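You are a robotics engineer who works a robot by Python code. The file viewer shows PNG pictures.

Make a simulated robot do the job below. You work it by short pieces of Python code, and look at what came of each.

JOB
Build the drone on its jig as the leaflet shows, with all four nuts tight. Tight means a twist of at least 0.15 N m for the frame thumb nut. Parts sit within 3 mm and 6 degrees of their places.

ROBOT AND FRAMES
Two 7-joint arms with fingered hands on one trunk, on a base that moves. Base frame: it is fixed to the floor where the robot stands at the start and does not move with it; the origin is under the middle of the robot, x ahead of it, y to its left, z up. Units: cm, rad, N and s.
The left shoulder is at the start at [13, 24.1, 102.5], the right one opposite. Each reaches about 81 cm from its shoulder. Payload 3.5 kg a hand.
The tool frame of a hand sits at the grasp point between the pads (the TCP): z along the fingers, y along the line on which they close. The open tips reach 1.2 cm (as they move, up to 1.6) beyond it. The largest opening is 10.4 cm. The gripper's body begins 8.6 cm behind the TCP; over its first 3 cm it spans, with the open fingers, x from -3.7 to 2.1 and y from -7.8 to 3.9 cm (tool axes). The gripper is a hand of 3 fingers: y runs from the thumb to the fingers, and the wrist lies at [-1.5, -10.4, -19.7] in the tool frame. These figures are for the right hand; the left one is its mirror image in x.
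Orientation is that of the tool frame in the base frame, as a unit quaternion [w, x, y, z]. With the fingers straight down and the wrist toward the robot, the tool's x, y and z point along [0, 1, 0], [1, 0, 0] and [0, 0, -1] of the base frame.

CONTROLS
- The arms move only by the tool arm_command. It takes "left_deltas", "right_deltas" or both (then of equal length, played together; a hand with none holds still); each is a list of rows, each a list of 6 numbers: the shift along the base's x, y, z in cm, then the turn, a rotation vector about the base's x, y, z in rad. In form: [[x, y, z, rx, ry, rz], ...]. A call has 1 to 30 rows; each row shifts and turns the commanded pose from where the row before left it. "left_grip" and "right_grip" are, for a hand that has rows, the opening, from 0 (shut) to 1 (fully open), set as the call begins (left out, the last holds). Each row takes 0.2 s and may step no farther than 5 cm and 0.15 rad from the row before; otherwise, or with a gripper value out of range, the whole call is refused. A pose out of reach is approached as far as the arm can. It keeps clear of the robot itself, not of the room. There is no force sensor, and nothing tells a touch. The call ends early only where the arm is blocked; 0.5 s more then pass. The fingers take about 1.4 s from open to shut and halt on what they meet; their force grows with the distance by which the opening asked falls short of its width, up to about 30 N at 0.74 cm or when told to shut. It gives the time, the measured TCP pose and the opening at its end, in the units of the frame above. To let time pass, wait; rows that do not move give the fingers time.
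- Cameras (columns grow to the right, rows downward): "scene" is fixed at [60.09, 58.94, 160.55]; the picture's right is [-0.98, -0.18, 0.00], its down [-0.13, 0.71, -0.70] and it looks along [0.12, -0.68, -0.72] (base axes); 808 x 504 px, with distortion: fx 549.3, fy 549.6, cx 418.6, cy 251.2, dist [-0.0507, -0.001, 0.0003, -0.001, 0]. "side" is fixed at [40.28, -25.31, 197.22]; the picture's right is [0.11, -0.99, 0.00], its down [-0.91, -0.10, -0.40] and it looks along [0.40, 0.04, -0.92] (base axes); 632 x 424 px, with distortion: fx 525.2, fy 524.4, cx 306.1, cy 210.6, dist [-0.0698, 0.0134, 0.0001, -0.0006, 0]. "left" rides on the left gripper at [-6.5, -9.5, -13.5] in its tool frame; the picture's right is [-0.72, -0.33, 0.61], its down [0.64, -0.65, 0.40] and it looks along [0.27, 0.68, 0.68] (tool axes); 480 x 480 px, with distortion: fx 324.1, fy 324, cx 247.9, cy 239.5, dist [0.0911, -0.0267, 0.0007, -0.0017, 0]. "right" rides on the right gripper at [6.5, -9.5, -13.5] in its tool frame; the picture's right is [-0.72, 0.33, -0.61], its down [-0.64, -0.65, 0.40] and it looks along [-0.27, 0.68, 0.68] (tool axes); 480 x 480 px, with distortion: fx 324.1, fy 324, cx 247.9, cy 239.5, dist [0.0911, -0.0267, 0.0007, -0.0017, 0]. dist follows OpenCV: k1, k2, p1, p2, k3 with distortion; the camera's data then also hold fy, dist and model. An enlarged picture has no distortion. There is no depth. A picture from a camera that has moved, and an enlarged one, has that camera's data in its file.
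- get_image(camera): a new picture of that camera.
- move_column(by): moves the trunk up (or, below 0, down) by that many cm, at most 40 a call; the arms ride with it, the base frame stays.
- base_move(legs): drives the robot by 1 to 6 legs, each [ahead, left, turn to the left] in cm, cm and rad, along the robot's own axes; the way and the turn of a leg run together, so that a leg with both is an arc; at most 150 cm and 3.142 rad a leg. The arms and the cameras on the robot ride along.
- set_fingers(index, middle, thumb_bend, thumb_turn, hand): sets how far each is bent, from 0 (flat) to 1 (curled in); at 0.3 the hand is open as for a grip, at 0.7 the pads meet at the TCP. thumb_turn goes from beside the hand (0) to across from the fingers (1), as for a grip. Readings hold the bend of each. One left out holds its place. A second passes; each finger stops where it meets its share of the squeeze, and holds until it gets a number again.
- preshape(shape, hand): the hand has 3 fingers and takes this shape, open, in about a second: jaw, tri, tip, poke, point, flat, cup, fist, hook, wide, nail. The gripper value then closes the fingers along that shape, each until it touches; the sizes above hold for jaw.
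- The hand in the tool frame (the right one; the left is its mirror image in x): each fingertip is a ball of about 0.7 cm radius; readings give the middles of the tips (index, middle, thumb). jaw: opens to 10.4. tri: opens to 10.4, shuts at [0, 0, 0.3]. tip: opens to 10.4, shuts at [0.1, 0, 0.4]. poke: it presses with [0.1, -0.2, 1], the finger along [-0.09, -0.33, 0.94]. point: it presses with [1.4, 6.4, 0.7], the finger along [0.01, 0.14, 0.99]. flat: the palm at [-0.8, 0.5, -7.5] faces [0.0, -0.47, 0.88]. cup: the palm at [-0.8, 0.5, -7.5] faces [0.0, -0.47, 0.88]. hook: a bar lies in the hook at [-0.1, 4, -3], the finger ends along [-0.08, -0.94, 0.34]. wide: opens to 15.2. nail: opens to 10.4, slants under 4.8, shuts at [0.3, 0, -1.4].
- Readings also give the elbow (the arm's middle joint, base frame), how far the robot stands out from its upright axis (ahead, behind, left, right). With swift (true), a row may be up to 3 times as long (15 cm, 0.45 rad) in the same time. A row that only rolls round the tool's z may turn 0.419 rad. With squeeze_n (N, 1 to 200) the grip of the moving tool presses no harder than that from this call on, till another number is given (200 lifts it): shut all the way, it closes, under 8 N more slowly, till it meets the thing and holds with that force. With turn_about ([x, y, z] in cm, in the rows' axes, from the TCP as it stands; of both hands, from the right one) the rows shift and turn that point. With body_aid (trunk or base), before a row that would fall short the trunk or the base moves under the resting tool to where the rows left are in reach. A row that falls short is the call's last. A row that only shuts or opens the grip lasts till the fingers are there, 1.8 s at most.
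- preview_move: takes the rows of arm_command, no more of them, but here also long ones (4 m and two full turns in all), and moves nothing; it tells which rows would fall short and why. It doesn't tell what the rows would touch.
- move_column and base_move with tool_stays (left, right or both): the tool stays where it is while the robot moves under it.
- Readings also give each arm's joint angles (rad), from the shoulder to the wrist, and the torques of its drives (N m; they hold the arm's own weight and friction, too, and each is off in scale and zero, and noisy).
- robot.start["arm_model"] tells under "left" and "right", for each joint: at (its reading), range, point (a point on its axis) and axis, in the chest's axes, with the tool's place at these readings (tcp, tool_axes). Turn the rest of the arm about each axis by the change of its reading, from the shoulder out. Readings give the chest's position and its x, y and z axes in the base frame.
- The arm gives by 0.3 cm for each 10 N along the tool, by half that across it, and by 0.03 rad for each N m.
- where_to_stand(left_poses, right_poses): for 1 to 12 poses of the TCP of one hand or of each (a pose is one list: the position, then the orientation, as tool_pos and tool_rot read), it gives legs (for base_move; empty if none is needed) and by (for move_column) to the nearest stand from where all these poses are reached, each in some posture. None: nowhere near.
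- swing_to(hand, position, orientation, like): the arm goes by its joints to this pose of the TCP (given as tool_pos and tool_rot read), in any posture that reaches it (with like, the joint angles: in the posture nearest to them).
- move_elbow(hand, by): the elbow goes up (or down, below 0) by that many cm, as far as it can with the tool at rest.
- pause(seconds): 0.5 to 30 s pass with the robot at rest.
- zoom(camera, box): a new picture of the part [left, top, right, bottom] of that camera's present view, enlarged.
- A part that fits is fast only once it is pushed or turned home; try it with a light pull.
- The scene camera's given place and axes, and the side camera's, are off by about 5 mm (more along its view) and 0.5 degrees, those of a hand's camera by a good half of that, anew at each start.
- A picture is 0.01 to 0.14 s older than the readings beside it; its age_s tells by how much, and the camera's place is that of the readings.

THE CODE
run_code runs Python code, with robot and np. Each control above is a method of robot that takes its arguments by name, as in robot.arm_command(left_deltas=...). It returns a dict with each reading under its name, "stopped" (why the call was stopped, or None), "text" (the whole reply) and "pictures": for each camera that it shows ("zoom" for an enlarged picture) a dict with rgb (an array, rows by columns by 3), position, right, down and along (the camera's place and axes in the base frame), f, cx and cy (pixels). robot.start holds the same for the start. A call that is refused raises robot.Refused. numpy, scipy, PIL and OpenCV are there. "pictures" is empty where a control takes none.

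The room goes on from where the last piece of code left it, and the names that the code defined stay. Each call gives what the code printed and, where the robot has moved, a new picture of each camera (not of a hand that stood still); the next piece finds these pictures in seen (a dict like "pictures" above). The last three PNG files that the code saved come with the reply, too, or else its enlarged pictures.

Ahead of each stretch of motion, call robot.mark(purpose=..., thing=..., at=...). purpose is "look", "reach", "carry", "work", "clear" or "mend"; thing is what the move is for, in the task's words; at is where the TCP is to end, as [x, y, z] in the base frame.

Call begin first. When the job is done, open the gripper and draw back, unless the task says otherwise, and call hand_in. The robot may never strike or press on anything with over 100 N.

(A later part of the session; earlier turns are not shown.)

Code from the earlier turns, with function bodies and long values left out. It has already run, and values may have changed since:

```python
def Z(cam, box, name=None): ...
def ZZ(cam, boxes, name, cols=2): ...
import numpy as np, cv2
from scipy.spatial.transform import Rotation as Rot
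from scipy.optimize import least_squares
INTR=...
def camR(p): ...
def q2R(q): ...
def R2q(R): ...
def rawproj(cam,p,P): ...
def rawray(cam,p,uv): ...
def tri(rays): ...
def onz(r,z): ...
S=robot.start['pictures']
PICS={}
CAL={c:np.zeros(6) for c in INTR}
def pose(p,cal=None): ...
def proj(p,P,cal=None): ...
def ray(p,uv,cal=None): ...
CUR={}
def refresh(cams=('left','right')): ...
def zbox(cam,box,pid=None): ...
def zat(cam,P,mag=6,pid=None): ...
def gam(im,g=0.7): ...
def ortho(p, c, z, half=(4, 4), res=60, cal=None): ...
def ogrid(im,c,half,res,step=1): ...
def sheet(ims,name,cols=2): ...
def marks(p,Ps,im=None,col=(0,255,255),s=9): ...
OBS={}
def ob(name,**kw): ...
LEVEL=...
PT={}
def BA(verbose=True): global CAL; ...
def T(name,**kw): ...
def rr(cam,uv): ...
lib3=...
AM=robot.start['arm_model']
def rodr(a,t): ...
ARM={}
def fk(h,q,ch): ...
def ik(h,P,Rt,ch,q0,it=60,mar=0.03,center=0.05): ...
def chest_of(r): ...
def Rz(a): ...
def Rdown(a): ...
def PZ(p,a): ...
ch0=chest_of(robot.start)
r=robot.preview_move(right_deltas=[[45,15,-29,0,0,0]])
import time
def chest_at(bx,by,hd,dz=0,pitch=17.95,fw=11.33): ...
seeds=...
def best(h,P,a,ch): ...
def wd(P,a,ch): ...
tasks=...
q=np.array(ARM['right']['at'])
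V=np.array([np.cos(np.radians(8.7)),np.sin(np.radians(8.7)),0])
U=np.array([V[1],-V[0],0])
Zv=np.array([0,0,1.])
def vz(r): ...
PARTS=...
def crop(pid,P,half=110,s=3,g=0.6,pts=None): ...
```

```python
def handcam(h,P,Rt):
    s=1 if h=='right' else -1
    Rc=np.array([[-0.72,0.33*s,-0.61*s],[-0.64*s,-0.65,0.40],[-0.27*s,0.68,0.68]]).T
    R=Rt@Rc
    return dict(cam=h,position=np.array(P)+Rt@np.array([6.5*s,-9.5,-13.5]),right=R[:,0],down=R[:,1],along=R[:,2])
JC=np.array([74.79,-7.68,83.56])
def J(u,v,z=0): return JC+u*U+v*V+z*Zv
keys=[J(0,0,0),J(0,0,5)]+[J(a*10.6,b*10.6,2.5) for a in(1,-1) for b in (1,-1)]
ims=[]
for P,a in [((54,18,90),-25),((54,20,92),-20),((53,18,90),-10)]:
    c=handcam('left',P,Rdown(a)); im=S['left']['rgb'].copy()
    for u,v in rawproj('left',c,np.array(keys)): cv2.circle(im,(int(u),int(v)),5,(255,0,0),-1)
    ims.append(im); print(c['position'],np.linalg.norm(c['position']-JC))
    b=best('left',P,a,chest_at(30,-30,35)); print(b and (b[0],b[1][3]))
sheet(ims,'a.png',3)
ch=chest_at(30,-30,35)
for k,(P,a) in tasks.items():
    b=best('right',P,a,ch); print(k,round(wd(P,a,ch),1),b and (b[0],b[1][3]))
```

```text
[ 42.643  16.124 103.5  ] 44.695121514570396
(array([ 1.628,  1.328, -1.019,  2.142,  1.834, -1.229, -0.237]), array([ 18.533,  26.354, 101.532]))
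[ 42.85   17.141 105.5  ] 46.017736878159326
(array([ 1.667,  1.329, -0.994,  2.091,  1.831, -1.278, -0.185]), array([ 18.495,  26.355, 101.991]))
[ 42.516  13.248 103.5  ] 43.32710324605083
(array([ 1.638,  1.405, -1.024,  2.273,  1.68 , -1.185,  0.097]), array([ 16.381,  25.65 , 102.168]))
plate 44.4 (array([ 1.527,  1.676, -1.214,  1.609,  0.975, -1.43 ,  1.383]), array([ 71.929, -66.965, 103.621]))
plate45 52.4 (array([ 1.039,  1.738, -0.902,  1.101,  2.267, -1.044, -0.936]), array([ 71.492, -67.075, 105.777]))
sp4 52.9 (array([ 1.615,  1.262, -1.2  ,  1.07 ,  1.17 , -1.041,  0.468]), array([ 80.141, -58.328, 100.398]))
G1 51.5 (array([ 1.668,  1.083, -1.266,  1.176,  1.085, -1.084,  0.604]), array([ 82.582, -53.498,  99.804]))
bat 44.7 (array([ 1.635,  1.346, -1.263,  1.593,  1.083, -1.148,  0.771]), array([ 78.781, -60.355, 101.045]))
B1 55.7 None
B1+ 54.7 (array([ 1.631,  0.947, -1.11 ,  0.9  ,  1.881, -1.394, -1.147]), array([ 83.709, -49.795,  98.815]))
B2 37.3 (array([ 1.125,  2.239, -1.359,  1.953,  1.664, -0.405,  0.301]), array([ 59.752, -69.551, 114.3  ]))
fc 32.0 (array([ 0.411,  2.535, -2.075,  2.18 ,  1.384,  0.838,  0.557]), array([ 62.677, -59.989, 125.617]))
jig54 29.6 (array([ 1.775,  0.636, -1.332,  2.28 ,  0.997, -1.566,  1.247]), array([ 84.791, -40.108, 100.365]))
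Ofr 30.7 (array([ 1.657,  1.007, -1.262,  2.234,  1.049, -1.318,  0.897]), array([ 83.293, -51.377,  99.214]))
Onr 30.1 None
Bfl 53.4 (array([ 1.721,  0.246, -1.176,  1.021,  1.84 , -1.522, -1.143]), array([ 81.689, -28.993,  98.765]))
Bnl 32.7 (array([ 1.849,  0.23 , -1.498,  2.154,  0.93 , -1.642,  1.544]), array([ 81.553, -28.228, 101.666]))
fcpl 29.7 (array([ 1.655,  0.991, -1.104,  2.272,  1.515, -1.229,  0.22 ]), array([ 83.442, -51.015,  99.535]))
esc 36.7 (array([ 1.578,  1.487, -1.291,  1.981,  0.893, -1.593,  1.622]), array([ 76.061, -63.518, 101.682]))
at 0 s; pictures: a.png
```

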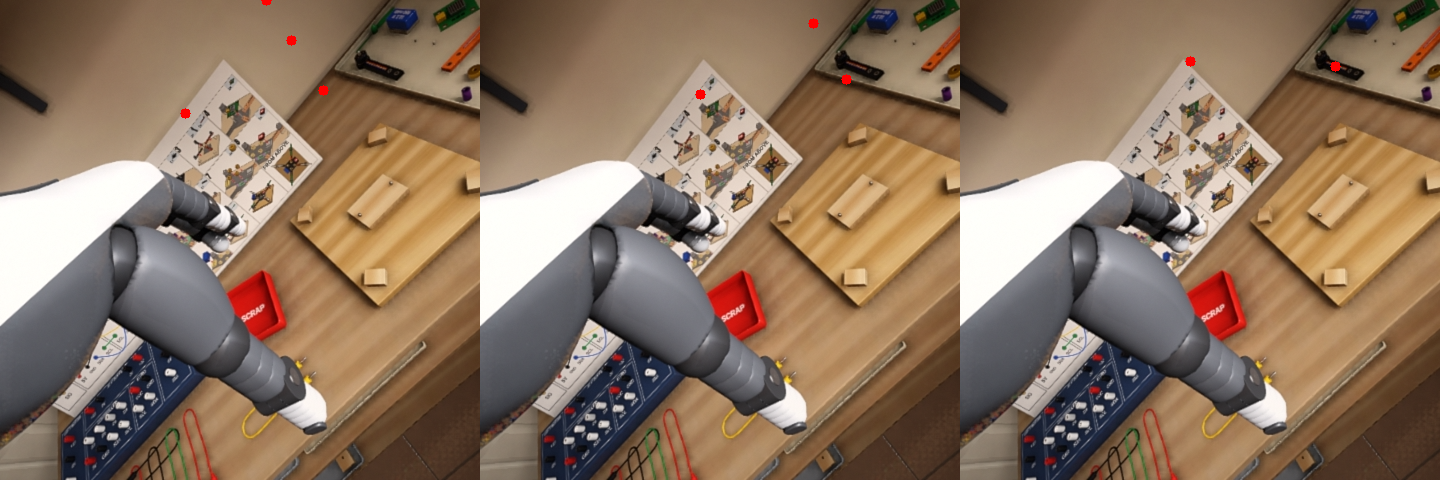

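```python
a=zbox('scene',[535,110,680,200]); b=zbox('right',[230,180,350,300]); c=zbox('right',[140,350,270,480]); d=zbox('side',[60,290,165,420])
sheet([gam(x['rgb']) for x in (a,b,c,d)],'a.png')
rng=np.random.default_rng(0)
seeds=seeds[:4]+[np.array(s) for s in ([1.6,1.0,-1.26,2.2,1.0,-1.3,.9],[1.7,.6,-1.5,2.0,0.5,-1.8,2.4],[1.7,1.0,-1.6,1.0,0,-1.6,2.2],[1.6,1.8,-1.5,2.0,0.5,-1.5,2.2])]
tasks.update({'B1':([104.1,-28.4,81.6],-86),'B2':([94,-59.3,81.6],9),'Ofr':([82,-13,85],54),'Onr':([69.5,-14.9,85],-36),'Bfl':([80.1,-0.5,85],144),'Bnl':([67.6,-2.4,85],54)}); tasks.pop('B1+');tasks.pop('plate45')
for st in [(29,-33,28),(30,-35,30),(27,-30,30),(30,-38,35)]:
    ch=chest_at(*st); print(st)
    for k,(P,a) in tasks.items():
        b=best('right',P,a,ch); print('  ',k,round(wd(P,a,ch),1),b and (b[0].round(2),b[1][3].round()))
```

```text
(29, -33, 28)
   plate 45.7 (array([ 1.79,  1.37, -1.42,  1.54,  0.91, -1.54,  1.43]), array([ 73., -69., 102.]))
   sp4 55.0 (array([ 1.86,  0.95, -1.55,  0.88,  1.26, -0.98,  0.51]), array([ 80., -59., 102.]))
   G1 54.9 (array([ 1.85,  0.73, -1.55,  0.89,  1.21, -0.99,  0.59]), array([ 82., -53., 102.]))
   bat 47.8 (array([ 1.87,  1.03, -1.54,  1.42,  1.1 , -1.12,  0.83]), array([ 79., -61., 102.]))
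   B1 58.2 (array([ 1.84,  0.1 , -1.38,  0.31,  0.83, -1.94,  2.09]), array([ 79., -34., 102.]))
   B2 35.1 (array([ 0.79,  2.04, -0.88,  2.05,  1.29, -0.55,  0.83]), array([ 62., -74., 114.]))
   fc 26.9 (array([-0.47,  0.31,  1.66,  2.38,  1.29, -1.68, -0.1 ]), array([ 40., -68.,  83.]))
   jig54 36.0 (array([ 1.98,  0.4 , -1.56,  2.01,  1.06, -1.34,  1.24]), array([ 82., -42., 105.]))
   Ofr 36.0 (array([ 1.98,  0.64, -1.61,  2.01,  1.11, -1.18,  1.03]), array([ 82., -50., 105.]))
   Onr 39.0 (array([ 2.17,  0.01, -1.73,  1.88,  1.67, -1.97,  2.93]), array([ 76., -32., 111.]))
   Bfl 56.8 (array([ 2.13, -0.12, -2.24,  0.65, -0.2 ,  1.32,  1.59]), array([ 75., -29., 108.]))
   Bnl 37.9 (array([ 1.94,  0.12, -1.54,  1.93,  1.  , -1.45,  1.39]), array([ 79., -34., 104.]))
   fcpl 35.5 (array([ 2.17,  0.72, -1.73,  2.03,  1.68, -0.87,  0.16]), array([ 81., -53., 109.]))
   esc 40.1 (array([ 1.77,  1.15, -1.46,  1.83,  0.88, -1.65,  1.65]), array([ 77., -64., 101.]))
(30, -35, 30)
   plate 44.1 (array([ 1.78,  1.43, -1.41,  1.63,  0.91, -1.58,  1.49]), array([ 74., -71., 102.]))
   sp4 53.4 (array([ 1.85,  1.03, -1.54,  1.02,  1.2 , -1.01,  0.62]), array([ 81., -61., 102.]))
   G1 53.7 (array([ 1.85,  0.8 , -1.55,  1.  ,  1.16, -1.03,  0.69]), array([ 83., -55., 102.]))
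   bat 46.5 (array([ 1.87,  1.07, -1.54,  1.49,  1.07, -1.15,  0.89]), array([ 81., -62., 102.]))
   B1 57.5 None
   B2 33.2 (array([ 0.86,  2.08, -0.95,  2.13,  1.21, -0.57,  0.93]), array([ 63., -76., 114.]))
   fc 25.3 (array([-0.49,  0.23,  1.71,  2.44,  1.32, -1.68, -0.1 ]), array([ 40., -68.,  83.]))
   jig54 36.3 (array([ 1.97,  0.37, -1.55,  2.  ,  1.05, -1.37,  1.27]), array([ 83., -42., 105.]))
   Ofr 35.9 (array([ 1.97,  0.63, -1.6 ,  2.02,  1.09, -1.21,  1.07]), array([ 84., -50., 105.]))
   Onr 39.8 (array([ 2.17, -0.02, -1.74,  1.84,  1.69, -1.97,  2.95]), array([ 77., -32., 111.]))
   Bfl 56.7 (array([ 2.14, -0.12, -2.26,  0.66, -0.18,  1.3 ,  1.61]), array([ 76., -30., 108.]))
   Bnl 38.7 (array([ 1.93,  0.09, -1.54,  1.89,  0.99, -1.47,  1.41]), array([ 80., -34., 104.]))
   fcpl 35.2 (array([ 2.17,  0.71, -1.72,  2.05,  1.63, -0.87,  0.24]), array([ 83., -52., 109.]))
   esc 38.9 (array([ 1.76,  1.17, -1.46,  1.88,  0.88, -1.69,  1.71]), array([ 79., -65., 101.]))
(27, -30, 30)
   plate 47.9 (array([ 1.79,  1.42, -1.42,  1.41,  0.92, -1.45,  1.32]), array([ 72., -66., 102.]))
   sp4 56.7 (array([ 1.85,  0.95, -1.54,  0.67,  1.37, -0.94,  0.3 ]), array([ 79., -54., 102.]))
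   G1 55.8 (array([ 1.86,  0.79, -1.57,  0.79,  1.3 , -0.95,  0.45]), array([ 80., -49., 102.]))
   bat 49.0 (array([ 1.87,  1.11, -1.55,  1.35,  1.16, -1.06,  0.71]), array([ 77., -59., 102.]))
   B1 57.6 (array([ 1.85,  0.29, -1.5 ,  0.49,  0.96, -1.95,  2.12]), array([ 79., -34., 102.]))
   B2 38.1 (array([ 0.9 ,  2.05, -1.01,  1.92,  1.48, -0.51,  0.56]), array([ 60., -71., 113.]))
   fc 31.0 (array([-0.45,  0.37,  1.7 ,  2.22,  1.27, -1.69, -0.19]), array([ 41., -65.,  83.]))
   jig54 33.6 (array([ 1.98,  0.57, -1.56,  2.12,  1.08, -1.31,  1.2 ]), array([ 81., -43., 105.]))
   Ofr 34.5 (array([ 1.98,  0.81, -1.61,  2.07,  1.13, -1.15,  0.95]), array([ 80., -50., 105.]))
   Onr 35.6 (array([ 2.17,  0.17, -1.75,  2.03,  1.66, -1.97,  2.95]), array([ 77., -32., 111.]))
   Bfl 55.0 (array([ 2.22,  0.04, -2.35,  0.87, -0.11,  1.25,  1.52]), array([ 75., -29., 111.]))
   Bnl 34.8 (array([ 1.94,  0.29, -1.55,  2.06,  1.  , -1.45,  1.4 ]), array([ 79., -34., 104.]))
   fcpl 34.3 (array([ 2.16,  0.89, -1.72,  2.08,  1.72, -0.9 ,  0.06]), array([ 79., -53., 108.]))
   esc 41.0 (array([ 1.75,  1.27, -1.45,  1.78,  0.88, -1.57,  1.56]), array([ 75., -63., 101.]))
(30, -38, 35)
   plate 42.8 (array([ 1.77,  1.53, -1.41,  1.69,  0.92, -1.6 ,  1.54]), array([ 75., -72., 102.]))
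   sp4 52.3 (array([ 1.84,  1.15, -1.53,  1.12,  1.16, -1.04,  0.69]), array([ 82., -63., 102.]))
   G1 52.7 (array([ 1.85,  0.9 , -1.55,  1.08,  1.13, -1.05,  0.76]), array([ 84., -56., 102.]))
   bat 45.6 (array([ 1.85,  1.16, -1.52,  1.55,  1.05, -1.18,  0.94]), array([ 82., -63., 102.]))
   B1 57.1 None
   B2 31.8 (array([ 0.95,  2.15, -1.08,  2.19,  1.14, -0.56,  1.02]), array([ 64., -76., 115.]))
   fc 24.2 None
   jig54 36.6 (array([ 1.96,  0.41, -1.55,  1.99,  1.04, -1.39,  1.29]), array([ 84., -41., 105.]))
   Ofr 35.8 (array([ 1.96,  0.68, -1.59,  2.02,  1.07, -1.25,  1.11]), array([ 85., -49., 104.]))
   Onr 40.6 (array([ 2.17,  0.02, -1.76,  1.8 ,  1.7 , -1.97,  2.96]), array([ 77., -31., 111.]))
   Bfl 56.7 (array([ 2.15, -0.06, -2.3 ,  0.67, -0.15,  1.28,  1.62]), array([ 76., -30., 108.]))
   Bnl 39.3 (array([ 1.93,  0.13, -1.54,  1.86,  0.99, -1.49,  1.42]), array([ 80., -34., 104.]))
   fcpl 35.0 (array([ 2.15,  0.76, -1.7 ,  2.05,  1.59, -0.9 ,  0.3 ]), array([ 84., -52., 108.]))
   esc 38.0 (array([ 1.73,  1.25, -1.43,  1.92,  0.89, -1.72,  1.75]), array([ 80., -66., 101.]))
at 0 s; pictures: a.png
```

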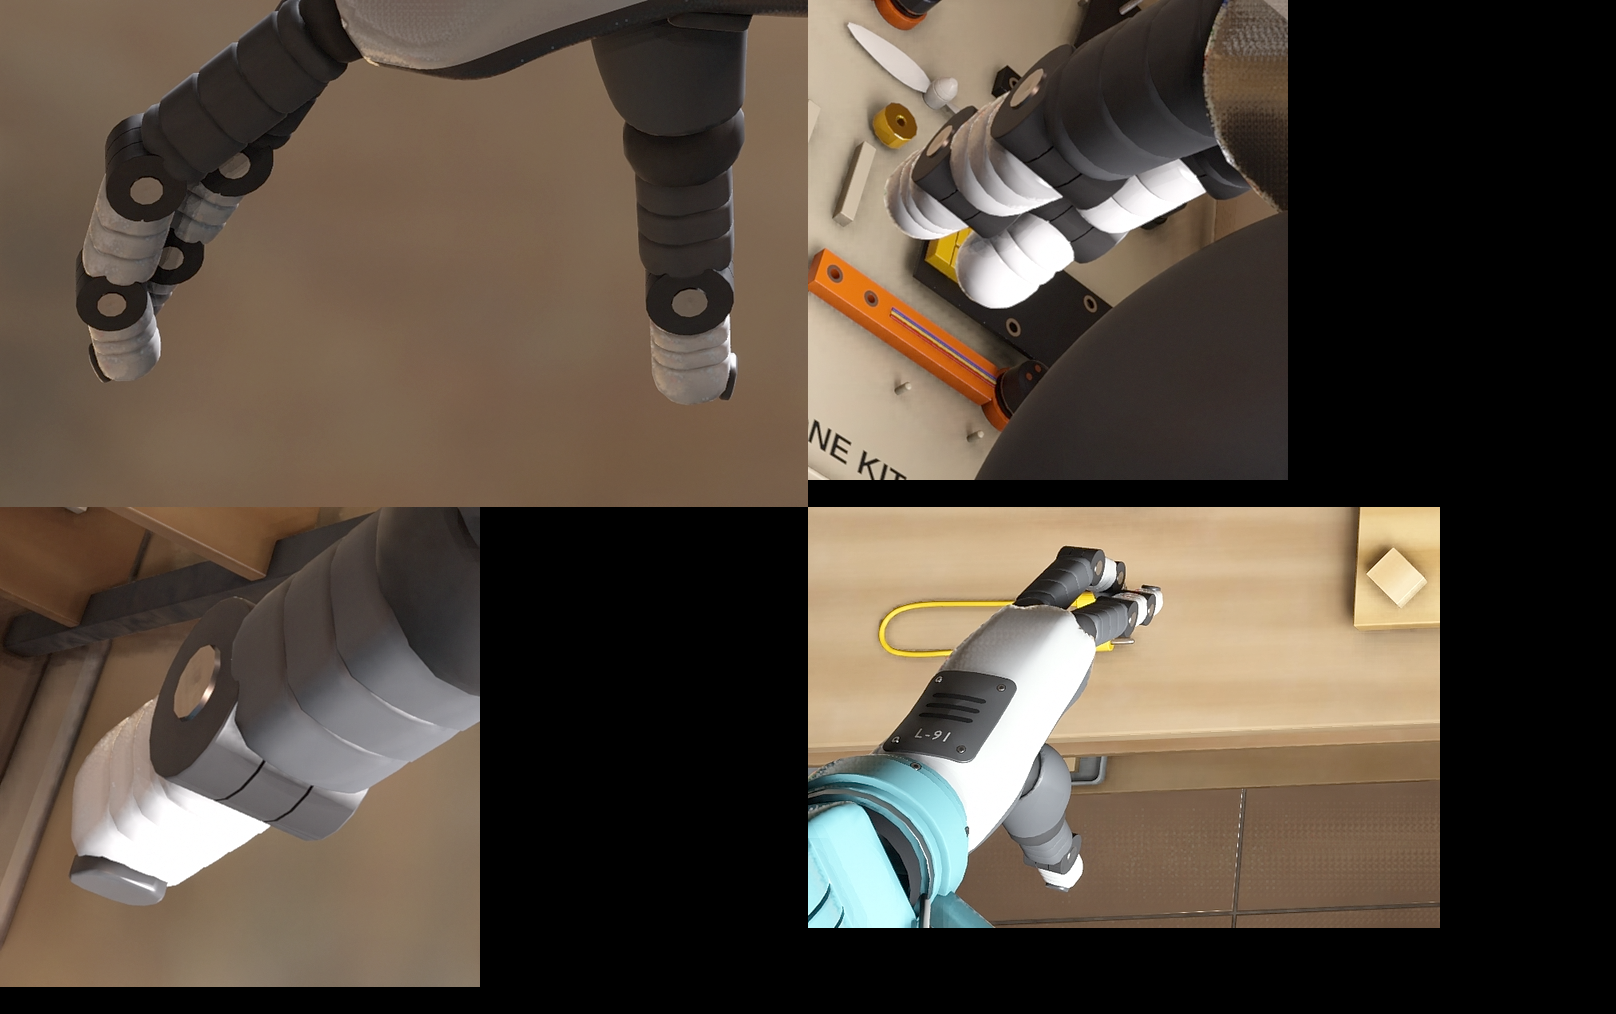

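```python
def ikfree(h,P,Rt,ch,q,it=40):
    q=np.array(q,float)
    for k in range(it):
        p,R,pts,axs=fk(h,q,ch); e=np.r_[(np.array(P)-p)/20,Rot.from_matrix(Rt@R.T).as_rotvec()]
        J=np.r_[np.cross(axs,p-pts).T/20,axs.T]
        if np.linalg.norm(e)<1e-3: return q,J,pts,True
        dq=J.T@np.linalg.solve(J@J.T+1e-4*np.eye(6),e); q=q+dq*min(1,0.5/np.abs(dq).max())
    return q,J,pts,False
def manifold(h,P,Rt,ch,n=60):
    out=[];m=ARM[h]
    for s in ([1.9,.6,-1.5,1.8,1.1,-1.3,1.0],[1.9,.6,-1.5,1.8,-2.0,1.3,-2.1]):
        q0,J0,pts,ok=ikfree(h,P,Rt,ch,s,80)
        if not ok: continue
        for sg in (1,-1):
            q=q0.copy();J=J0;prev=np.linalg.svd(J)[2][-1]*sg
            for k in range(n//2):
                nv=np.linalg.svd(J)[2][-1]; nv*=np.sign(nv@prev); prev=nv
                q,J,pts,ok=ikfree(h,P,Rt,ch,q+0.2*nv,8)
                if not ok: break
                w=(q-(m['lo']+m['hi'])/2+np.pi)%(2*np.pi)-np.pi+(m['lo']+m['hi'])/2
                mar=np.minimum(w-m['lo'],m['hi']-w); out.append((mar.min(),int(mar.argmin())+1,w,pts[3]))
    return out
def score(P,a,ch):
    M=[x for x in manifold('right',P,Rdown(a),ch) if x[3]@U<79 and (x[3][2]>92 or x[3]@V<44)]
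    return max(M,key=lambda x:x[0]) if M else None
t=time.time()
print(' '*16,*['%9s'%k for k in tasks])
for st in [(27,-28,30),(27,-25,20),(26,-20,20),(26,-20,30),(25,-15,15),(27,-25,35)]:
    ch=chest_at(*st); o=[]
    for k,(P,a) in tasks.items():
        b=score(P,a,ch) if wd(P,a,ch)<58 else None; o.append('%9s'%('-' if b is None else '%.2f/%d'%(b[0],b[1])))
    print('%16s'%str(st),*o)
print(time.time()-t)
```

```text
plate       sp4        G1       bat        B1        B2        fc     jig54       Ofr       Onr       Bfl       Bnl      fcpl       esc
   (27, -28, 30)    0.63/6    0.60/4    0.77/4    0.91/3    0.26/6    0.58/2    0.20/2    0.33/4    0.39/4    0.40/6    0.64/2    0.37/4    0.38/4    0.55/3
   (27, -25, 20)    0.71/3         -         -    0.92/3         -    0.73/2    0.05/2    0.43/4    0.51/4    0.37/2    0.36/2    0.45/4    0.50/4    0.63/6
   (26, -20, 20)    0.77/6         -         -    0.95/6         -    0.87/2    0.13/2    0.31/4    0.43/4    0.30/4    0.57/6    0.29/4    0.44/4    0.69/3
   (26, -20, 30)    0.81/2         -    0.65/4    0.98/6    0.30/6    0.59/2    0.38/2    0.13/4    0.26/4    0.12/4    0.71/6    0.10/4    0.28/4    0.66/6
   (25, -15, 15)    0.62/4         -         -    0.76/4         -    1.06/2    0.32/2    0.32/4    0.48/4    0.24/4    0.54/2    0.24/4    0.50/4    0.74/6
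   (27, -25, 35)    0.81/2    0.62/4    0.91/4    0.96/6    0.28/3    0.44/2    0.40/2    0.15/4    0.23/4    0.19/4    0.75/6    0.16/4    0.24/4    0.56/6
13.295263051986694
at 0 s; pictures: none, as the robot has not moved
```

```python
lib4 = r'''
ST={'r':robot.start}; CMD={}
def meas(h='right'):
    r=ST['r']; return np.array(r[h+'_tool_pos'],float),q2R(r[h+'_tool_rot'])
def sync(h): CMD[h]=meas(h)
def heading(R): return np.degrees(np.arctan2(R[1,1],R[0,1]))
def show(h='right'):
    r=ST['r']; p,R=meas(h)
    dp=p-CMD[h][0]; dr=Rot.from_matrix(R@CMD[h][1].T).as_rotvec()
    print('t %.1f %s'%(r['time_s'],h),p,'a %.1f'%heading(R),'z',R[:,2],'w',r[h+'_width'],'| meas-cmd',dp,dr*1000,'| elbow',r[h+'_elbow'],'q',r[h+'_joint angles'],'STOP '+str(r['stopped']) if r['stopped'] else '')
def took(r):
    ST['r']={**ST['r'],**r}; LOG.append({k:v for k,v in r.items() if k!='pictures'}); return r
LOG=[]
def plan(h,wps,step=4.0,rstep=0.13,blend=3.0,acc=0.34,start=None,end_slow=True):
    P0,R0=start or CMD[h]; Ps=[np.array(P0,float)];Rs=[R0]
    for P,R in wps: Ps.append(np.array(P,float)); Rs.append(Rs[-1] if R is None else (Rdown(R) if np.ndim(R)==0 else R))
    dP=[Ps[i+1]-Ps[i] for i in range(len(wps))]; dW=[Rot.from_matrix(Rs[i+1]@Rs[i].T).as_rotvec() for i in range(len(wps))]
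    L=np.array([max(np.linalg.norm(a)/step,np.linalg.norm(b)/rstep,1e-6) for a,b in zip(dP,dW)])
    cum=np.r_[0,np.cumsum(L)]; tot=cum[-1]
    b=[0]+[min(blend/step,L[i]/2,L[i+1]/2) for i in range(len(L)-1)]+[0]
    def ramp(x,w): return max(x,0) if (w==0 or abs(x)>=w) else (x+w)**2/(4*w)
    def at(s):
        P=Ps[0].copy();R=Rs[0]
        for i in range(len(L)):
            f=(ramp(s-cum[i],b[i])-ramp(s-cum[i+1],b[i+1]))/L[i]
            P=P+f*dP[i]; R=Rot.from_rotvec(f*dW[i]).as_matrix()@R
        return P,R
    n=1
    while True:
        k=np.arange(n); v=np.minimum(np.minimum((k+1)*acc,(n-k)*acc if end_slow else 1),1)
        if v.sum()>=tot-1e-9 or (n==1 and tot<=0.5): break
        n+=1
    s=np.cumsum(v)/v.sum()*tot; poses=[(Ps[0],Rs[0])]+[at(x) for x in s]
    rows=[[float(x) for x in np.r_[poses[i+1][0]-poses[i][0],Rot.from_matrix(poses[i+1][1]@poses[i][1].T).as_rotvec()]] for i in range(n)]
    return rows,poses
def prev(h,wps,**kw):
    rows,poses=plan(h,wps,**kw)
    if len(rows)>30:
        k=int(np.ceil(len(rows)/30)); ps=poses[::k]+([poses[-1]] if (len(poses)-1)%k else [])
        rr_=[[float(x) for x in np.r_[ps[i+1][0]-ps[i][0],Rot.from_matrix(ps[i+1][1]@ps[i][1].T).as_rotvec()]] for i in range(len(ps)-1)]
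    else: rr_=rows
    r=robot.preview_move(**{h+'_deltas':rr_}); print(len(rows),'rows:',r['text'].split('\n')[0]); return r
def run(h,rows,poses,grip=None,quiet=False,**kw):
    for i in range(0,len(rows),30):
        a={h+'_deltas':rows[i:i+30]}; 
        if grip is not None and i==0: a[h+'_grip']=float(grip)
        r=took(robot.arm_command(**a,**kw)); CMD[h]=poses[min(i+30,len(rows))]
        if r['stopped']: print('STOPPED',r['stopped']); show(h); sync(h); return False
    if not quiet: show(h)
    return True
def go(wps,h='right',grip=None,quiet=False,arm={},**kw):
    rows,poses=plan(h,wps,**kw); return run(h,rows,poses,grip,quiet,**arm)
def grip(g,h='right',n=1,**kw):
    r=took(robot.arm_command(**{h+'_deltas':[[0]*6]*n,h+'_grip':float(g)},**kw)); show(h); print('  tips',r[h+'_fingertips'],r[h+'_bend']); return r
def mark(purpose,thing,at): robot.mark(purpose=purpose,thing=thing,at=[round(float(x),1) for x in at])
'''
open('lib4.py','w').write(lib4); exec(lib4)
sync('left');sync('right')
a=-35; R0=Rdown(a); cam=np.array([42,16,105.])
c=handcam('left',[0,0,0],R0); c['position']=np.zeros(3)
d0=rawray('left',c,(340,150))[1]; d1=J(0,0,2.5)-cam; d1/=np.linalg.norm(d1)
ax=np.cross(d0,d1); RL=Rot.from_rotvec(ax/np.linalg.norm(ax)*np.arcsin(np.linalg.norm(ax))).as_matrix()@R0
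PL=cam-RL@np.array([-6.5,-9.5,-13.5]); print(PL,RL, 'index tip',PL+RL@np.array([0,7,1]),'thumb',PL+RL@np.array([0,-7,1]))
c=handcam('left',PL,RL); print(rawproj('left',c,np.array(keys)))
STAND=(27,-28,30); Rb=Rz(30); PL0=Rb.T@(PL-[27,-28,0]); RL0=Rb.T@RL; print(PL0)
for t in (0,.25,.5,.75,1): print(np.array([27*t,-28*t,0])+Rz(30*t)@PL0)
prev('left',[(PL0,RL0)])
```

```text
[56.936 15.125 95.465] [[ 0.499  0.816  0.292]
 [ 0.866 -0.477 -0.146]
 [ 0.02   0.326 -0.945]] index tip [62.94  11.636 96.8  ] thumb [51.515 18.321 92.24 ]
[[351.211 163.338]
 [328.247 135.924]
 [315.867 119.721]
 [458.469  48.571]
 [254.761 222.768]
 [385.265 205.638]]
[47.487 22.379 95.465]
[47.487 22.379 95.465]
[50.91  21.386 95.465]
[53.577 19.907 95.465]
[55.558 17.848 95.465]
[56.936 15.125 95.465]
11 rows: every row is in reach
at 0 s; pictures: scene, side
```

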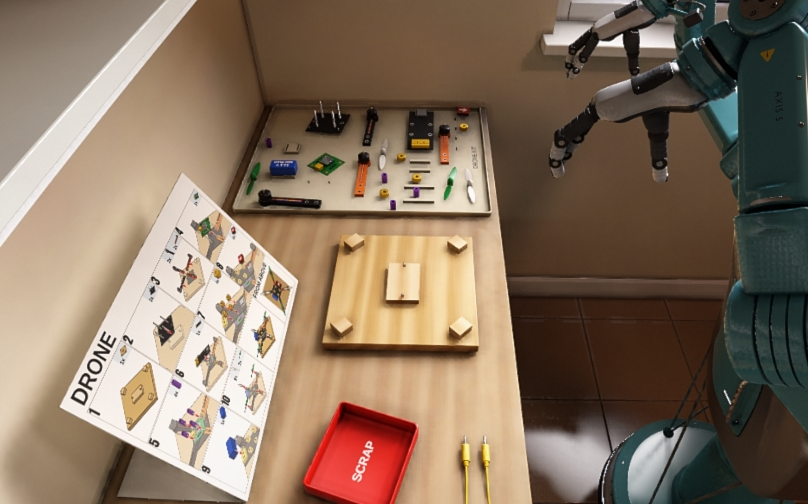

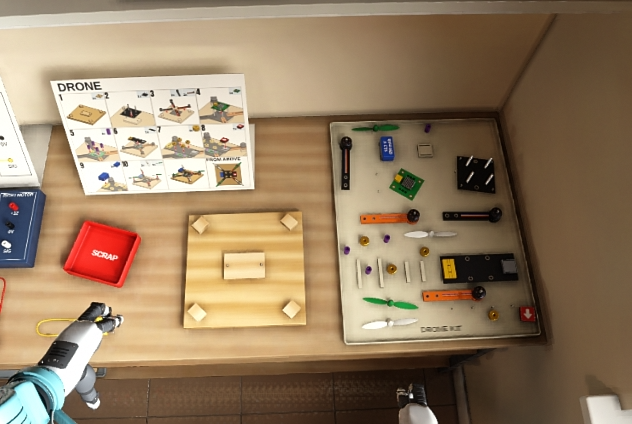

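```python
a=-35; R0=Rdown(a); cam=np.array([38.5,19,104.])
c=handcam('left',[0,0,0],R0); c['position']=np.zeros(3)
d0=rawray('left',c,(335,155))[1]; d1=J(0,0,2.5)-cam; d1/=np.linalg.norm(d1)
ax=np.cross(d0,d1); RL=Rot.from_rotvec(ax/np.linalg.norm(ax)*np.arcsin(np.linalg.norm(ax))).as_matrix()@R0
PL=cam-RL@np.array([-6.5,-9.5,-13.5]); PL0=Rb.T@(PL-[27,-28,0]); RL0=Rb.T@RL; print(PL,PL0)
rl,pl=plan('left',[(PL0,RL0)])
n=len(rl); s=np.array([np.linalg.norm(r[:3]) for r in rl]); s/=s.sum()
dr=np.r_[np.array([52,-37,98])-CMD['right'][0],0,0,np.radians(-30)]
rrows=[[float(x) for x in dr*k] for k in s]
pv=robot.preview_move(left_deltas=rl,right_deltas=rrows); print(pv['text'])
if 'short' not in pv['text']:
    mark('reach','base plate',[88,-34,98])
    r=took(robot.arm_command(left_deltas=rl,right_deltas=rrows)); CMD['left']=pl[-1]; CMD['right']=(np.array([52,-37,98.]),Rdown(-30))
    show('left');show('right'); print(r['text'])
```

```text
[53.796 17.356 95.164] [45.884 25.882 95.164]
every row is in reach
left fingertips at the last pose, as now bent (base frame): [[47.9, 20.9, 97.0], [49.4, 21.6, 97.0], [43.2, 30.7, 92.7]]
right fingertips at the last pose, as now bent (base frame): [[57.3, -39.3, 97.6], [56.6, -40.8, 97.5], [46.9, -34.0, 97.7]]
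t 2.7 left [45.84 26.03 95.19] a -61.5 z [ 0.189 -0.33  -0.925] w 10.37 | meas-cmd [-0.044  0.148  0.026] [ 2.782 -3.878 -1.6  ] | elbow [14.48, 54.38, 103.29] q [1.682, 1.611, -1.117, 2.176, 2.274, -0.869, -0.644] 
t 2.7 right [ 51.8  -36.95  97.88] a -30.0 z [-0.001 -0.003 -1.   ] w 10.35 | meas-cmd [-0.2   0.05 -0.12] [-2.732  0.732  0.025] | elbow [25.72, -51.49, 104.86] q [1.963, 1.222, -1.101, 2.096, 1.213, -1.876, 1.218] 
time_s: 2.7
left_tool_pos: [45.84, 26.03, 95.19]
left_tool_rot: [0.187, 0.951, 0.242, 0.052]
left_width: 10.37
left_shape: jaw
left_bend: [0.3, 0.3, 0.3, 0.97]
left_fingertips: [[-0.63, 5.79, 0.35], [1.09, 6.02, 0.39], [0.03, -5.87, 0.17]]
left_joint angles: [1.682, 1.611, -1.117, 2.176, 2.274, -0.869, -0.644]
left_joint torques: [7.23, 0.84, 5.34, 0.18, 0.37, 0.36, 0.09]
left_elbow: [14.48, 54.38, 103.29]
right_tool_pos: [51.8, -36.95, 97.88]
right_tool_rot: [0.001, 0.866, 0.5, -0.001]
right_width: 10.35
right_shape: jaw
right_bend: [0.3, 0.3, 0.3, 0.97]
right_fingertips: [[0.53, 5.73, 0.38], [-1.05, 5.97, 0.44], [0.09, -5.97, 0.2]]
right_joint angles: [1.963, 1.222, -1.101, 2.096, 1.213, -1.876, 1.218]
right_joint torques: [8.55, -0.34, 5.2, -0.79, -0.45, 0.2, -0.01]
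right_elbow: [25.72, -51.49, 104.86]
left joints allow a turn about the tool's z of: [2.967, -0.873]
right joints allow a turn about the tool's z of: [1.92, -2.967]
trunk travel left (down, up): [-12.5, 62.9]
robot x, y, heading: [-0.16, -0.0, -0.003]
stands out: [58.3, 24.0, 60.7, 58.6]
chest position: [11.2, 0.02, 103.1]
chest axes: [[0.9511, 0.0, -0.3089], [0.0, 1.0, 0.0], [0.3089, 0.0, 0.9511]]
at 3 s; pictures: scene, right, left, side
```

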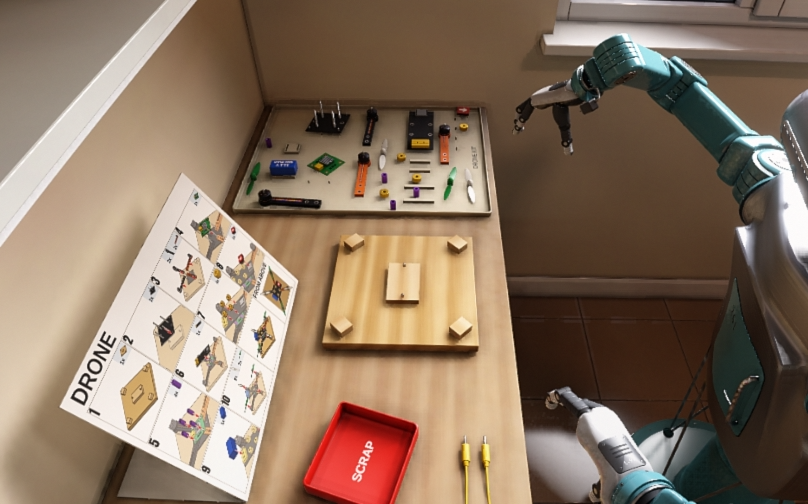

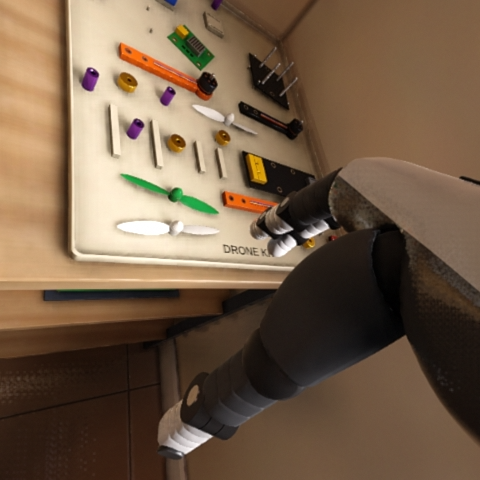

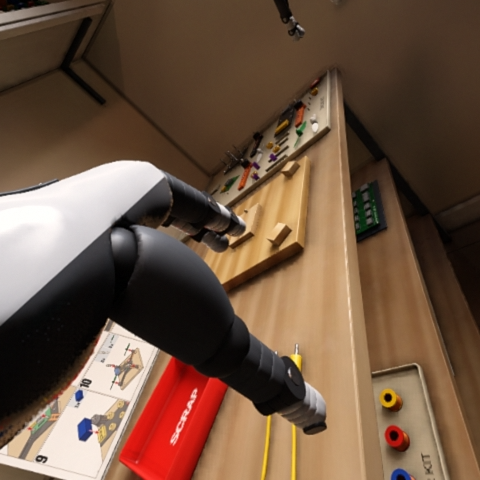

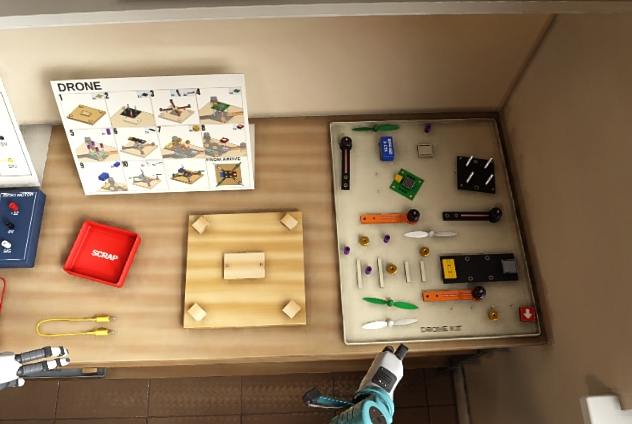

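```python
lib5 = r'''
from scipy import ndimage as ndi
def circscore(p,C,rads,n=48,cal=None,nrm=None,dr=0.025):
    # C: (N,3) centres; radial colour contrast along circles lying in the plane with normal nrm
    th=np.arange(n)*2*np.pi/n; e1,e2=np.array([1.,0,0]),np.array([0,1.,0])
    if nrm is not None:
        e1=e1-nrm*(e1@nrm); e1/=np.linalg.norm(e1); e2=np.cross(nrm,e1)
    D=np.outer(np.cos(th),e1)+np.outer(np.sin(th),e2)
    if '_f' not in p: p['_f']=cv2.GaussianBlur((p['rgb']/255.)**0.6,(0,0),0.7).astype(np.float32)
    sc=0
    for r in rads:
        v=[]
        for rr_ in (r-dr,r+dr):
            uv=proj(p,(C[:,None,:]+rr_*D[None]).reshape(-1,3),cal).astype(np.float32)
            v.append(cv2.remap(p['_f'],uv[:,0].reshape(len(C),n),uv[:,1].reshape(len(C),n),cv2.INTER_LINEAR,borderMode=cv2.BORDER_REPLICATE))
        d=v[0]-v[1]; sc=sc+np.linalg.norm(d.mean(1),axis=1)
    return sc
def findring(p,P,rads,search=0.4,nrm=None):
    P=np.array(P,float)
    for s,k in ((search,int(search/0.02)*2+1),(0.03,13)):
        g=np.linspace(-s,s,k); X,Y=np.meshgrid(g,g); C=P+np.c_[X.ravel(),Y.ravel(),np.zeros(X.size)]
        sc=circscore(p,C,rads,nrm=nrm); P=C[sc.argmax()]
    return P,proj(p,P)[0],float(sc.max())
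def inview(p,P,m=15):
    u,v=proj(p,P)[0]; H,W=p['rgb'].shape[:2]; o,R=pose(p); return m<u<W-m and m<v<H-m and (np.array(P)-o)@R[:,2]>0
def circ(P,r,n=33,R=None):
    th=np.linspace(0,2*np.pi,n); D=np.c_[np.cos(th),np.sin(th),0*th]*r
    return np.array(P)+(D if R is None else D@R.T)
'''
open('lib5.py','w').write(lib5); exec(lib5)
for n,pid in [('O1a','S_O1'),('B2a','S_B2'),('tpNL','S_tp'),('escA','S_esc'),('bpN','S_bp')]:
    o=[]
    for r in np.arange(0.22,0.56,0.02): o.append(findring(PICS[pid],PT[n],[r],0.1)[2])
    print(n,np.round(o,2))
print(np.arange(0.22,0.56,0.02))
refresh()
zat('right',(84,-40,82),2.5,'r4'); zat('right',(92,-56,82),4,'r5'); zat('right',(76,-54,82),4,'r6'); zat('right',(96,-40,82),4,'r7'); zat('left',(75,-8,83.5),4,'l3')
sheet([gam(PICS[k]['rgb']) for k in ['r4','r5','r6','r7','l3']],'a.png',3)
```

```text
O1a [0.18 0.21 0.26 0.27 0.23 0.16 0.13 0.13 0.12 0.1  0.12 0.14 0.14 0.14 0.12 0.11 0.08 0.06]
B2a [0.18 0.22 0.3  0.32 0.27 0.18 0.12 0.06 0.03 0.09 0.14 0.2  0.26 0.27 0.21 0.13 0.1  0.09]
tpNL [0.22 0.24 0.32 0.43 0.44 0.35 0.22 0.16 0.08 0.03 0.12 0.17 0.24 0.33 0.32 0.24 0.15 0.12]
escA [0.13 0.14 0.16 0.16 0.14 0.1  0.08 0.08 0.08 0.06 0.06 0.09 0.11 0.12 0.12 0.11 0.09 0.07]
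bpN [0.13 0.13 0.15 0.18 0.25 0.31 0.31 0.25 0.16 0.1  0.03 0.06 0.13 0.18 0.25 0.28 0.25 0.17]
[0.22 0.24 0.26 0.28 0.3  0.32 0.34 0.36 0.38 0.4  0.42 0.44 0.46 0.48 0.5  0.52 0.54 0.56]
at 3 s; pictures: a.png
```

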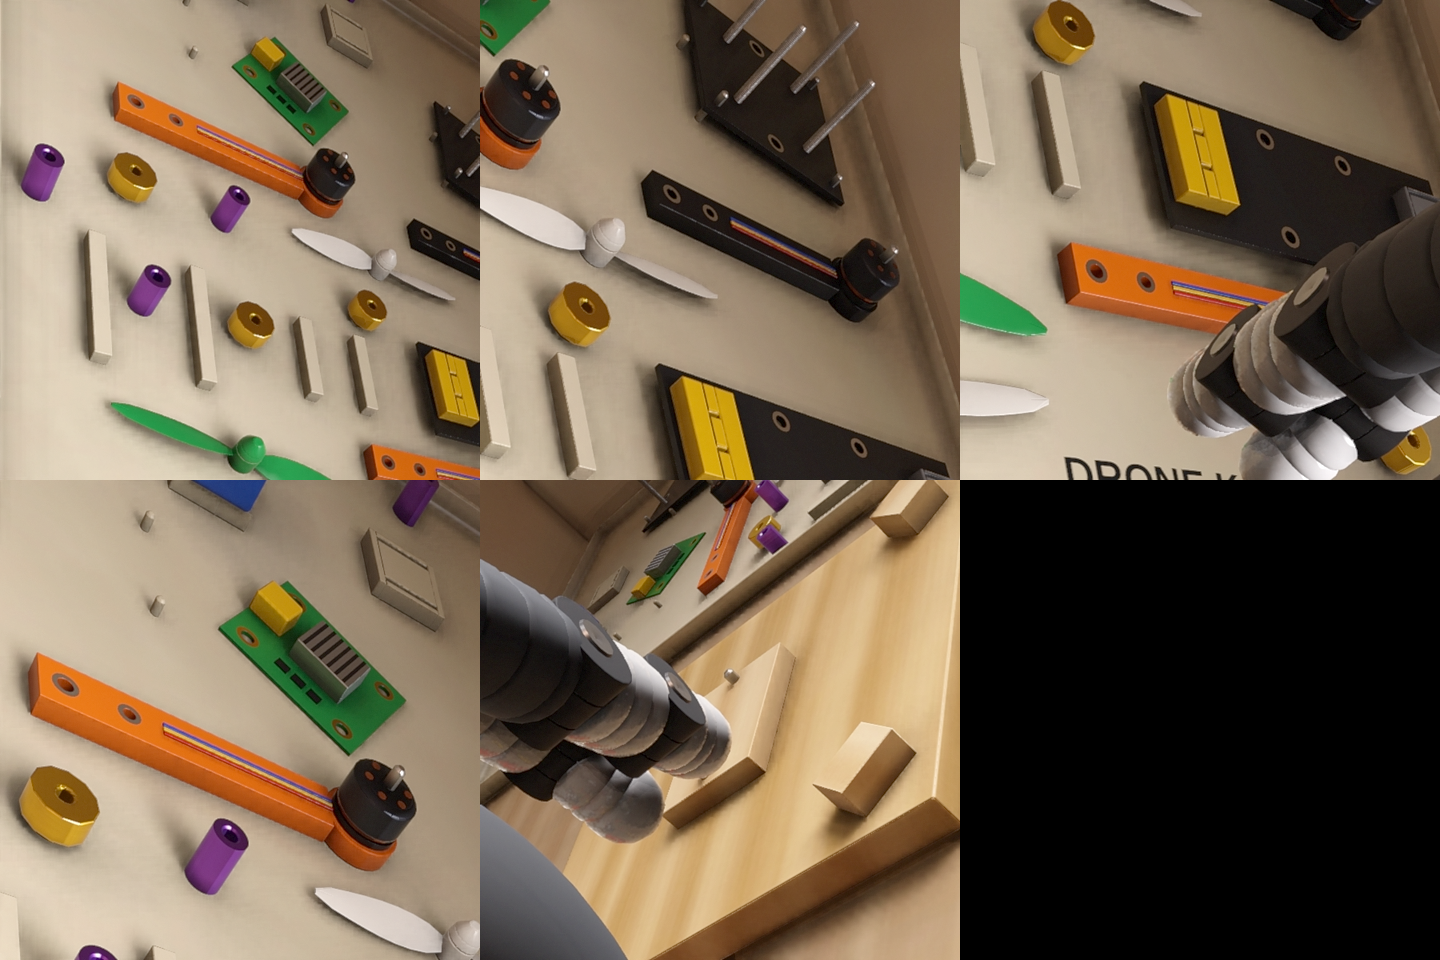

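```python
lib6 = r'''
SH={}
def pose(p,cal=None):
    cal=cal or CAL
    if '_R' not in p: p['_R']=camR(p); p['_o']=np.array(p['position'],float)
    c=cal[p['cam']]; R=p['_R']
    if p.get('shot') in cal: c=c+cal[p['shot']]
    return p['_o']+R@c[:3], R@rodv(c[3:])
def rodv(w):
    t=np.linalg.norm(w); return np.eye(3) if t<1e-12 else rodr(w/t,t)
def tag(p,cam):
    p=dict(p); p['cam']=cam
    if cam in('left','right'):
        p['shot']=(cam,)+tuple(np.round(p['position'],2)); p['tool']=meas(cam)
    return p
def refresh(cams=('left','right')):
    for c in cams: CUR[c]=tag(robot.get_image(camera=c)['pictures'][c],c)
def zbox(cam,box,pid=None):
    p=tag(robot.zoom(camera=cam,box=[int(round(b)) for b in box])['pictures']['zoom'],cam)
    if pid: PICS[pid]=p
    return p
def BA(verbose=1):
    from scipy.sparse import lil_matrix
    names=[n for n in OBS if len({PICS[k].get('shot',PICS[k]['cam']) for k in OBS[n]})>=2]
    shots=sorted({PICS[k]['shot'] for n in names for k in OBS[n] if 'shot' in PICS[k]}); keys=list(INTR)+shots; nk=6*len(keys)
    x0=np.concatenate([CAL.get(c,np.zeros(6)) for c in keys]+[tri([ray(PICS[k],uv) for k,uv in OBS[n].items()])[0] for n in names])
    ni={n:i for i,n in enumerate(names)}; byp={}
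    for n in names:
        for k,uv in OBS[n].items(): byp.setdefault(k,[]).append((ni[n],uv))
    byp={k:(np.array([a for a,b in v]),np.array([b for a,b in v])) for k,v in byp.items()}
    sig=np.concatenate([(1 if c in('scene','side') else 0.55)*np.array([.4,.4,.8,.007,.007,.007]) if c in INTR else np.array([.08,.08,.08,.0025,.0025,.0025]) for c in keys])
    def res(x):
        cal={c:x[6*i:6*i+6] for i,c in enumerate(keys)}; P=x[nk:].reshape(-1,3); r=[]
        for k,(idx,uv) in byp.items():
            p=PICS[k]; d=np.linalg.norm(P[idx]-p['position'],axis=1)[:,None]
            r.append(((proj(p,P[idx],cal)-uv)/np.hypot(0.6,0.01*p['f']/d)).ravel())
        r.append(x[:nk]/sig)
        for g in LEVEL:
            z=P[[ni[n] for n in g if n in ni],2]
            if len(z): r.append((z-z.mean())/0.02)
        return np.concatenate(r)
    s=least_squares(res,x0,x_scale='jac',loss='soft_l1',f_scale=2,max_nfev=25)
    CAL.update({c:s.x[6*i:6*i+6] for i,c in enumerate(keys)}); PT.update({n:s.x[nk+3*i:nk+3*i+3] for n,i in ni.items()})
    sd=np.sqrt(np.diag(np.linalg.inv(s.jac.T@s.jac)))
    if verbose:
        for i,c in enumerate(keys): print(c if c in INTR else c[0]+' shot',CAL[c][:3],CAL[c][3:]*1000,'sd',sd[6*i:6*i+3] if c in INTR else '')
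        for n in names:
            e={k:round(float(np.linalg.norm(proj(PICS[k],PT[n])[0]-uv)),1) for k,uv in OBS[n].items()}
            if verbose>1 or max(e.values())>2.5: print(n,PT[n],e)
        print('sd of pedFL',sd[nk:nk+3],PT['pedFL'],PT['O1a'])
RAD={}
def autorings(pid,names=None,search=0.4,thr=0.15,add=True):
    p=PICS[pid]; out={}
    for n in names or RAD:
        if not inview(p,PT[n],25): continue
        P,uv,sc=findring(p,PT[n],RAD[n],search); out[n]=(np.round(P-PT[n],2)[:2].tolist(),round(sc,2))
        if sc>thr and add: OBS.setdefault(n,{})[pid]=uv
    print(pid,out)
'''
open('lib6.py','w').write(lib6); exec(lib6)
for k,p in PICS.items():
    if p['cam'] in('left','right'): p['shot']=(p['cam'],)+tuple(np.round(p['position'],2))
for n in ['O1a','O1b','B1a','B1b','O2a','O2b','B2a','B2b','escA','escB','escC','escD']: RAD[n]=[0.275,0.475]
for n in ['tpFL','tpFR','tpNL','tpNR']: RAD[n]=[0.29,0.49]
RAD['bpN']=[0.33,0.52]
for n in RAD: OBS[n]={}
for k in ['O1','B1','O2','B2','tp','esc','bp']:
    ns=[n for n in RAD if n.startswith(k)]
    for c in 'SC': autorings(c+'_'+k,ns,0.16)
autorings('r1',['O1a','O1b','O2a','O2b','escA','escB'],0.16,0.1); autorings('r2',['O1a','O1b','B1a','B1b','escA','escB'],0.16,0.1); autorings('l2',['O1a','O1b','B1a','B1b','escA','escB'],0.16,0.1)
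autorings('r5',['B2a','B2b','bpN','tpFL','tpFR'],0.8,0.1); autorings('r6',['O2a','O2b','tpFL','tpFR','tpNL'],0.6,0.1); autorings('r7',['O1a','O1b','escA','escB','escC'],0.8,0.1)
ob('pedNL',l3=(274,277)); ob('pedNR',l3=(302,163)); ob('pedFL',l3=(184,333))
OBS['pedFL'].pop('l3'); OBS['pedNL'].pop('l3'); OBS['pedNR'].pop('l3')
LEVEL.append(['escA','escB','escC','escD'])
BA(2)
print(proj(PICS['l3'],[PT[n] for n in ('pedFL','pedNL','pedNR')]))
```

```text
S_O1 {'O1a': ([0.0, -0.01], 0.42), 'O1b': ([0.0, 0.02], 0.24)}
C_O1 {'O1a': ([0.02, 0.01], 0.43), 'O1b': ([0.03, 0.0], 0.26)}
S_B1 {'B1a': ([0.0, -0.02], 0.69), 'B1b': ([0.02, 0.04], 0.34)}
C_B1 {'B1a': ([0.02, -0.04], 0.58), 'B1b': ([0.05, 0.0], 0.31)}
S_O2 {'O2a': ([0.0, -0.03], 0.48), 'O2b': ([0.05, -0.02], 0.27)}
C_O2 {'O2a': ([0.01, -0.02], 0.57), 'O2b': ([0.04, -0.02], 0.34)}
S_B2 {'B2a': ([0.02, 0.0], 0.6), 'B2b': ([-0.02, 0.05], 0.29)}
C_B2 {'B2a': ([0.05, -0.01], 0.56), 'B2b': ([0.0, -0.01], 0.34)}
S_tp {'tpFL': ([-0.0, 0.01], 0.73), 'tpFR': ([-0.01, -0.01], 0.71), 'tpNL': ([0.0, 0.01], 0.79), 'tpNR': ([-0.01, 0.0], 0.75)}
C_tp {'tpFL': ([0.02, -0.02], 0.57), 'tpFR': ([0.01, -0.02], 0.51), 'tpNL': ([0.0, 0.0], 0.59), 'tpNR': ([-0.0, -0.01], 0.53)}
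S_esc {'escA': ([0.01, -0.02], 0.27), 'escB': ([-0.01, 0.03], 0.26), 'escC': ([-0.01, 0.03], 0.22), 'escD': ([-0.06, 0.01], 0.23)}
C_esc {'escA': ([0.06, -0.1], 0.18), 'escB': ([0.04, -0.03], 0.18), 'escC': ([0.06, -0.07], 0.15), 'escD': ([0.01, -0.12], 0.15)}
S_bp {'bpN': ([0.0, 0.03], 0.6)}
C_bp {'bpN': ([0.04, -0.01], 0.4)}
r1 {'O1a': ([-0.02, 0.03], 0.13), 'O1b': ([-0.05, 0.07], 0.11), 'O2a': ([-0.04, 0.07], 0.17), 'O2b': ([-0.03, 0.17], 0.13), 'escA': ([-0.06, 0.04], 0.06), 'escB': ([-0.09, 0.08], 0.09)}
r2 {'O1a': ([-0.03, 0.01], 0.16), 'O1b': ([-0.06, 0.07], 0.11), 'B1a': ([-0.01, -0.01], 0.3), 'B1b': ([-0.01, 0.0], 0.22), 'escA': ([-0.09, 0.04], 0.08), 'escB': ([-0.12, 0.11], 0.08)}
l2 {'O1a': ([0.05, 0.02], 0.21), 'O1b': ([0.04, 0.11], 0.14), 'B1a': ([0.05, -0.02], 0.34), 'B1b': ([0.06, -0.01], 0.24), 'escA': ([0.06, 0.0], 0.11), 'escB': ([0.05, 0.06], 0.12)}
r5 {'B2a': ([0.32, -0.02], 0.32), 'B2b': ([0.3, -0.01], 0.21), 'bpN': ([0.4, -0.08], 0.21), 'tpFL': ([0.22, 0.03], 0.34), 'tpFR': ([0.23, 0.0], 0.34)}
r6 {'O2a': ([0.19, 0.05], 0.32), 'O2b': ([0.27, 0.11], 0.16), 'tpFL': ([0.22, 0.03], 0.33), 'tpFR': ([0.22, 0.01], 0.32), 'tpNL': ([0.2, 0.06], 0.36)}
r7 {'O1a': ([0.27, 0.03], 0.33), 'O1b': ([0.29, 0.08], 0.17), 'escA': ([0.41, -0.04], 0.17), 'escB': ([-0.58, -0.82], 0.14), 'escC': ([0.41, -0.02], 0.12)}
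scene [-0.224  0.115  0.186] [9.738 3.77  4.371] sd [0.279 0.248 0.439]
side [-0.234  0.412  0.191] [ 2.627  4.413 -1.187] sd [0.316 0.318 0.348]
left [-0.05   0.035 -0.372] [-1.678  1.567  2.712] sd [0.181 0.167 0.27 ]
right [0.205 0.023 0.563] [ 0.534 -2.452 -3.72 ] sd [0.175 0.162 0.235]
left shot [-0.007  0.005 -0.011] [-0.698  0.653  1.104] sd 
right shot [ 0.025 -0.017  0.017] [ 1.128  0.088 -0.489] sd 
right shot [-0.001  0.02  -0.001] [-0.889 -1.098 -0.942] sd 
pedFL [77.151 -2.734 83.388] {'s9': 0.3, 'c5': 0.6, 'l1': 0.5, 'r3': 0.7}
pedFR [ 78.536 -11.743  83.377] {'s9': 0.7, 'c5': 0.4, 'l1': 0.6, 'r3': 0.8}
pedNL [71.279 -3.647 83.391] {'s9': 0.8, 'c5': 0.5, 'l1': 0.7}
pedNR [ 72.636 -12.637  83.387] {'s9': 0.6, 'c5': 0.3, 'l1': 0.5, 'r3': 1.5}
O1a [ 90.296 -34.078  81.452] {'S_O1': 0.1, 'C_O1': 0.5, 'r1': 0.2, 'r2': 0.3, 'l2': 0.5, 'r7': 0.2}
O1b [ 90.643 -36.211  81.452] {'S_O1': 0.6, 'C_O1': 0.3, 'r1': 0.2, 'r2': 0.2, 'l2': 0.6, 'r7': 0.3}
B1a [ 98.749 -28.831  81.457] {'S_B1': 0.2, 'C_B1': 0.3, 'r2': 0.3, 'l2': 0.5}
B1b [100.969 -28.649  81.454] {'S_B1': 0.6, 'C_B1': 0.2, 'r2': 0.1, 'l2': 0.9}
O2a [ 72.937 -49.498  81.448] {'S_O2': 0.2, 'C_O2': 0.4, 'r1': 0.5, 'r6': 0.4}
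O2b [ 73.298 -51.633  81.457] {'S_O2': 0.7, 'C_O2': 0.4, 'r1': 0.5, 'r6': 0.5}
B2a [ 93.423 -53.841  81.45 ] {'S_B2': 0.2, 'C_B2': 0.2, 'r5': 0.1}
B2b [ 93.663 -56.003  81.458] {'S_B2': 0.2, 'C_B2': 0.1, 'r5': 0.2}
tpFL [ 82.842 -58.585  81.644] {'S_tp': 0.0, 'C_tp': 0.1, 'r5': 0.0, 'r6': 0.1}
tpFR [ 83.562 -63.315  81.643] {'S_tp': 0.2, 'C_tp': 0.1, 'r5': 0.1, 'r6': 0.2}
tpNL [ 78.105 -59.296  81.644] {'S_tp': 0.1, 'C_tp': 0.0, 'r6': 0.1}
tpNR [ 78.821 -64.027  81.644] {'S_tp': 0.1, 'C_tp': 0.1}
bpN [101.915 -61.178  81.378] {'S_bp': 0.3, 'C_bp': 0.3, 'r5': 0.3}
escA [100.044 -40.731  80.764] {'S_esc': 0.1, 'C_esc': 0.3, 'l2': 0.2, 'r7': 0.4}
escB [ 97.964 -45.094  80.74 ] {'S_esc': 1.3, 'C_esc': 0.5, 'l2': 0.8, 'r7': 29.2}
escC [102.266 -47.136  80.765] {'S_esc': 0.2, 'C_esc': 0.6, 'r7': 0.3}
escD [104.36  -42.839  80.759] {'S_esc': 0.2, 'C_esc': 0.2}
sd of pedFL [0.242 0.196 0.291] [77.151 -2.734 83.388] [ 90.296 -34.078  81.452]
[[180.56  335.324]
 [268.173 276.526]
 [299.879 162.319]]
at 3 s; pictures: none, as the robot has not moved
```

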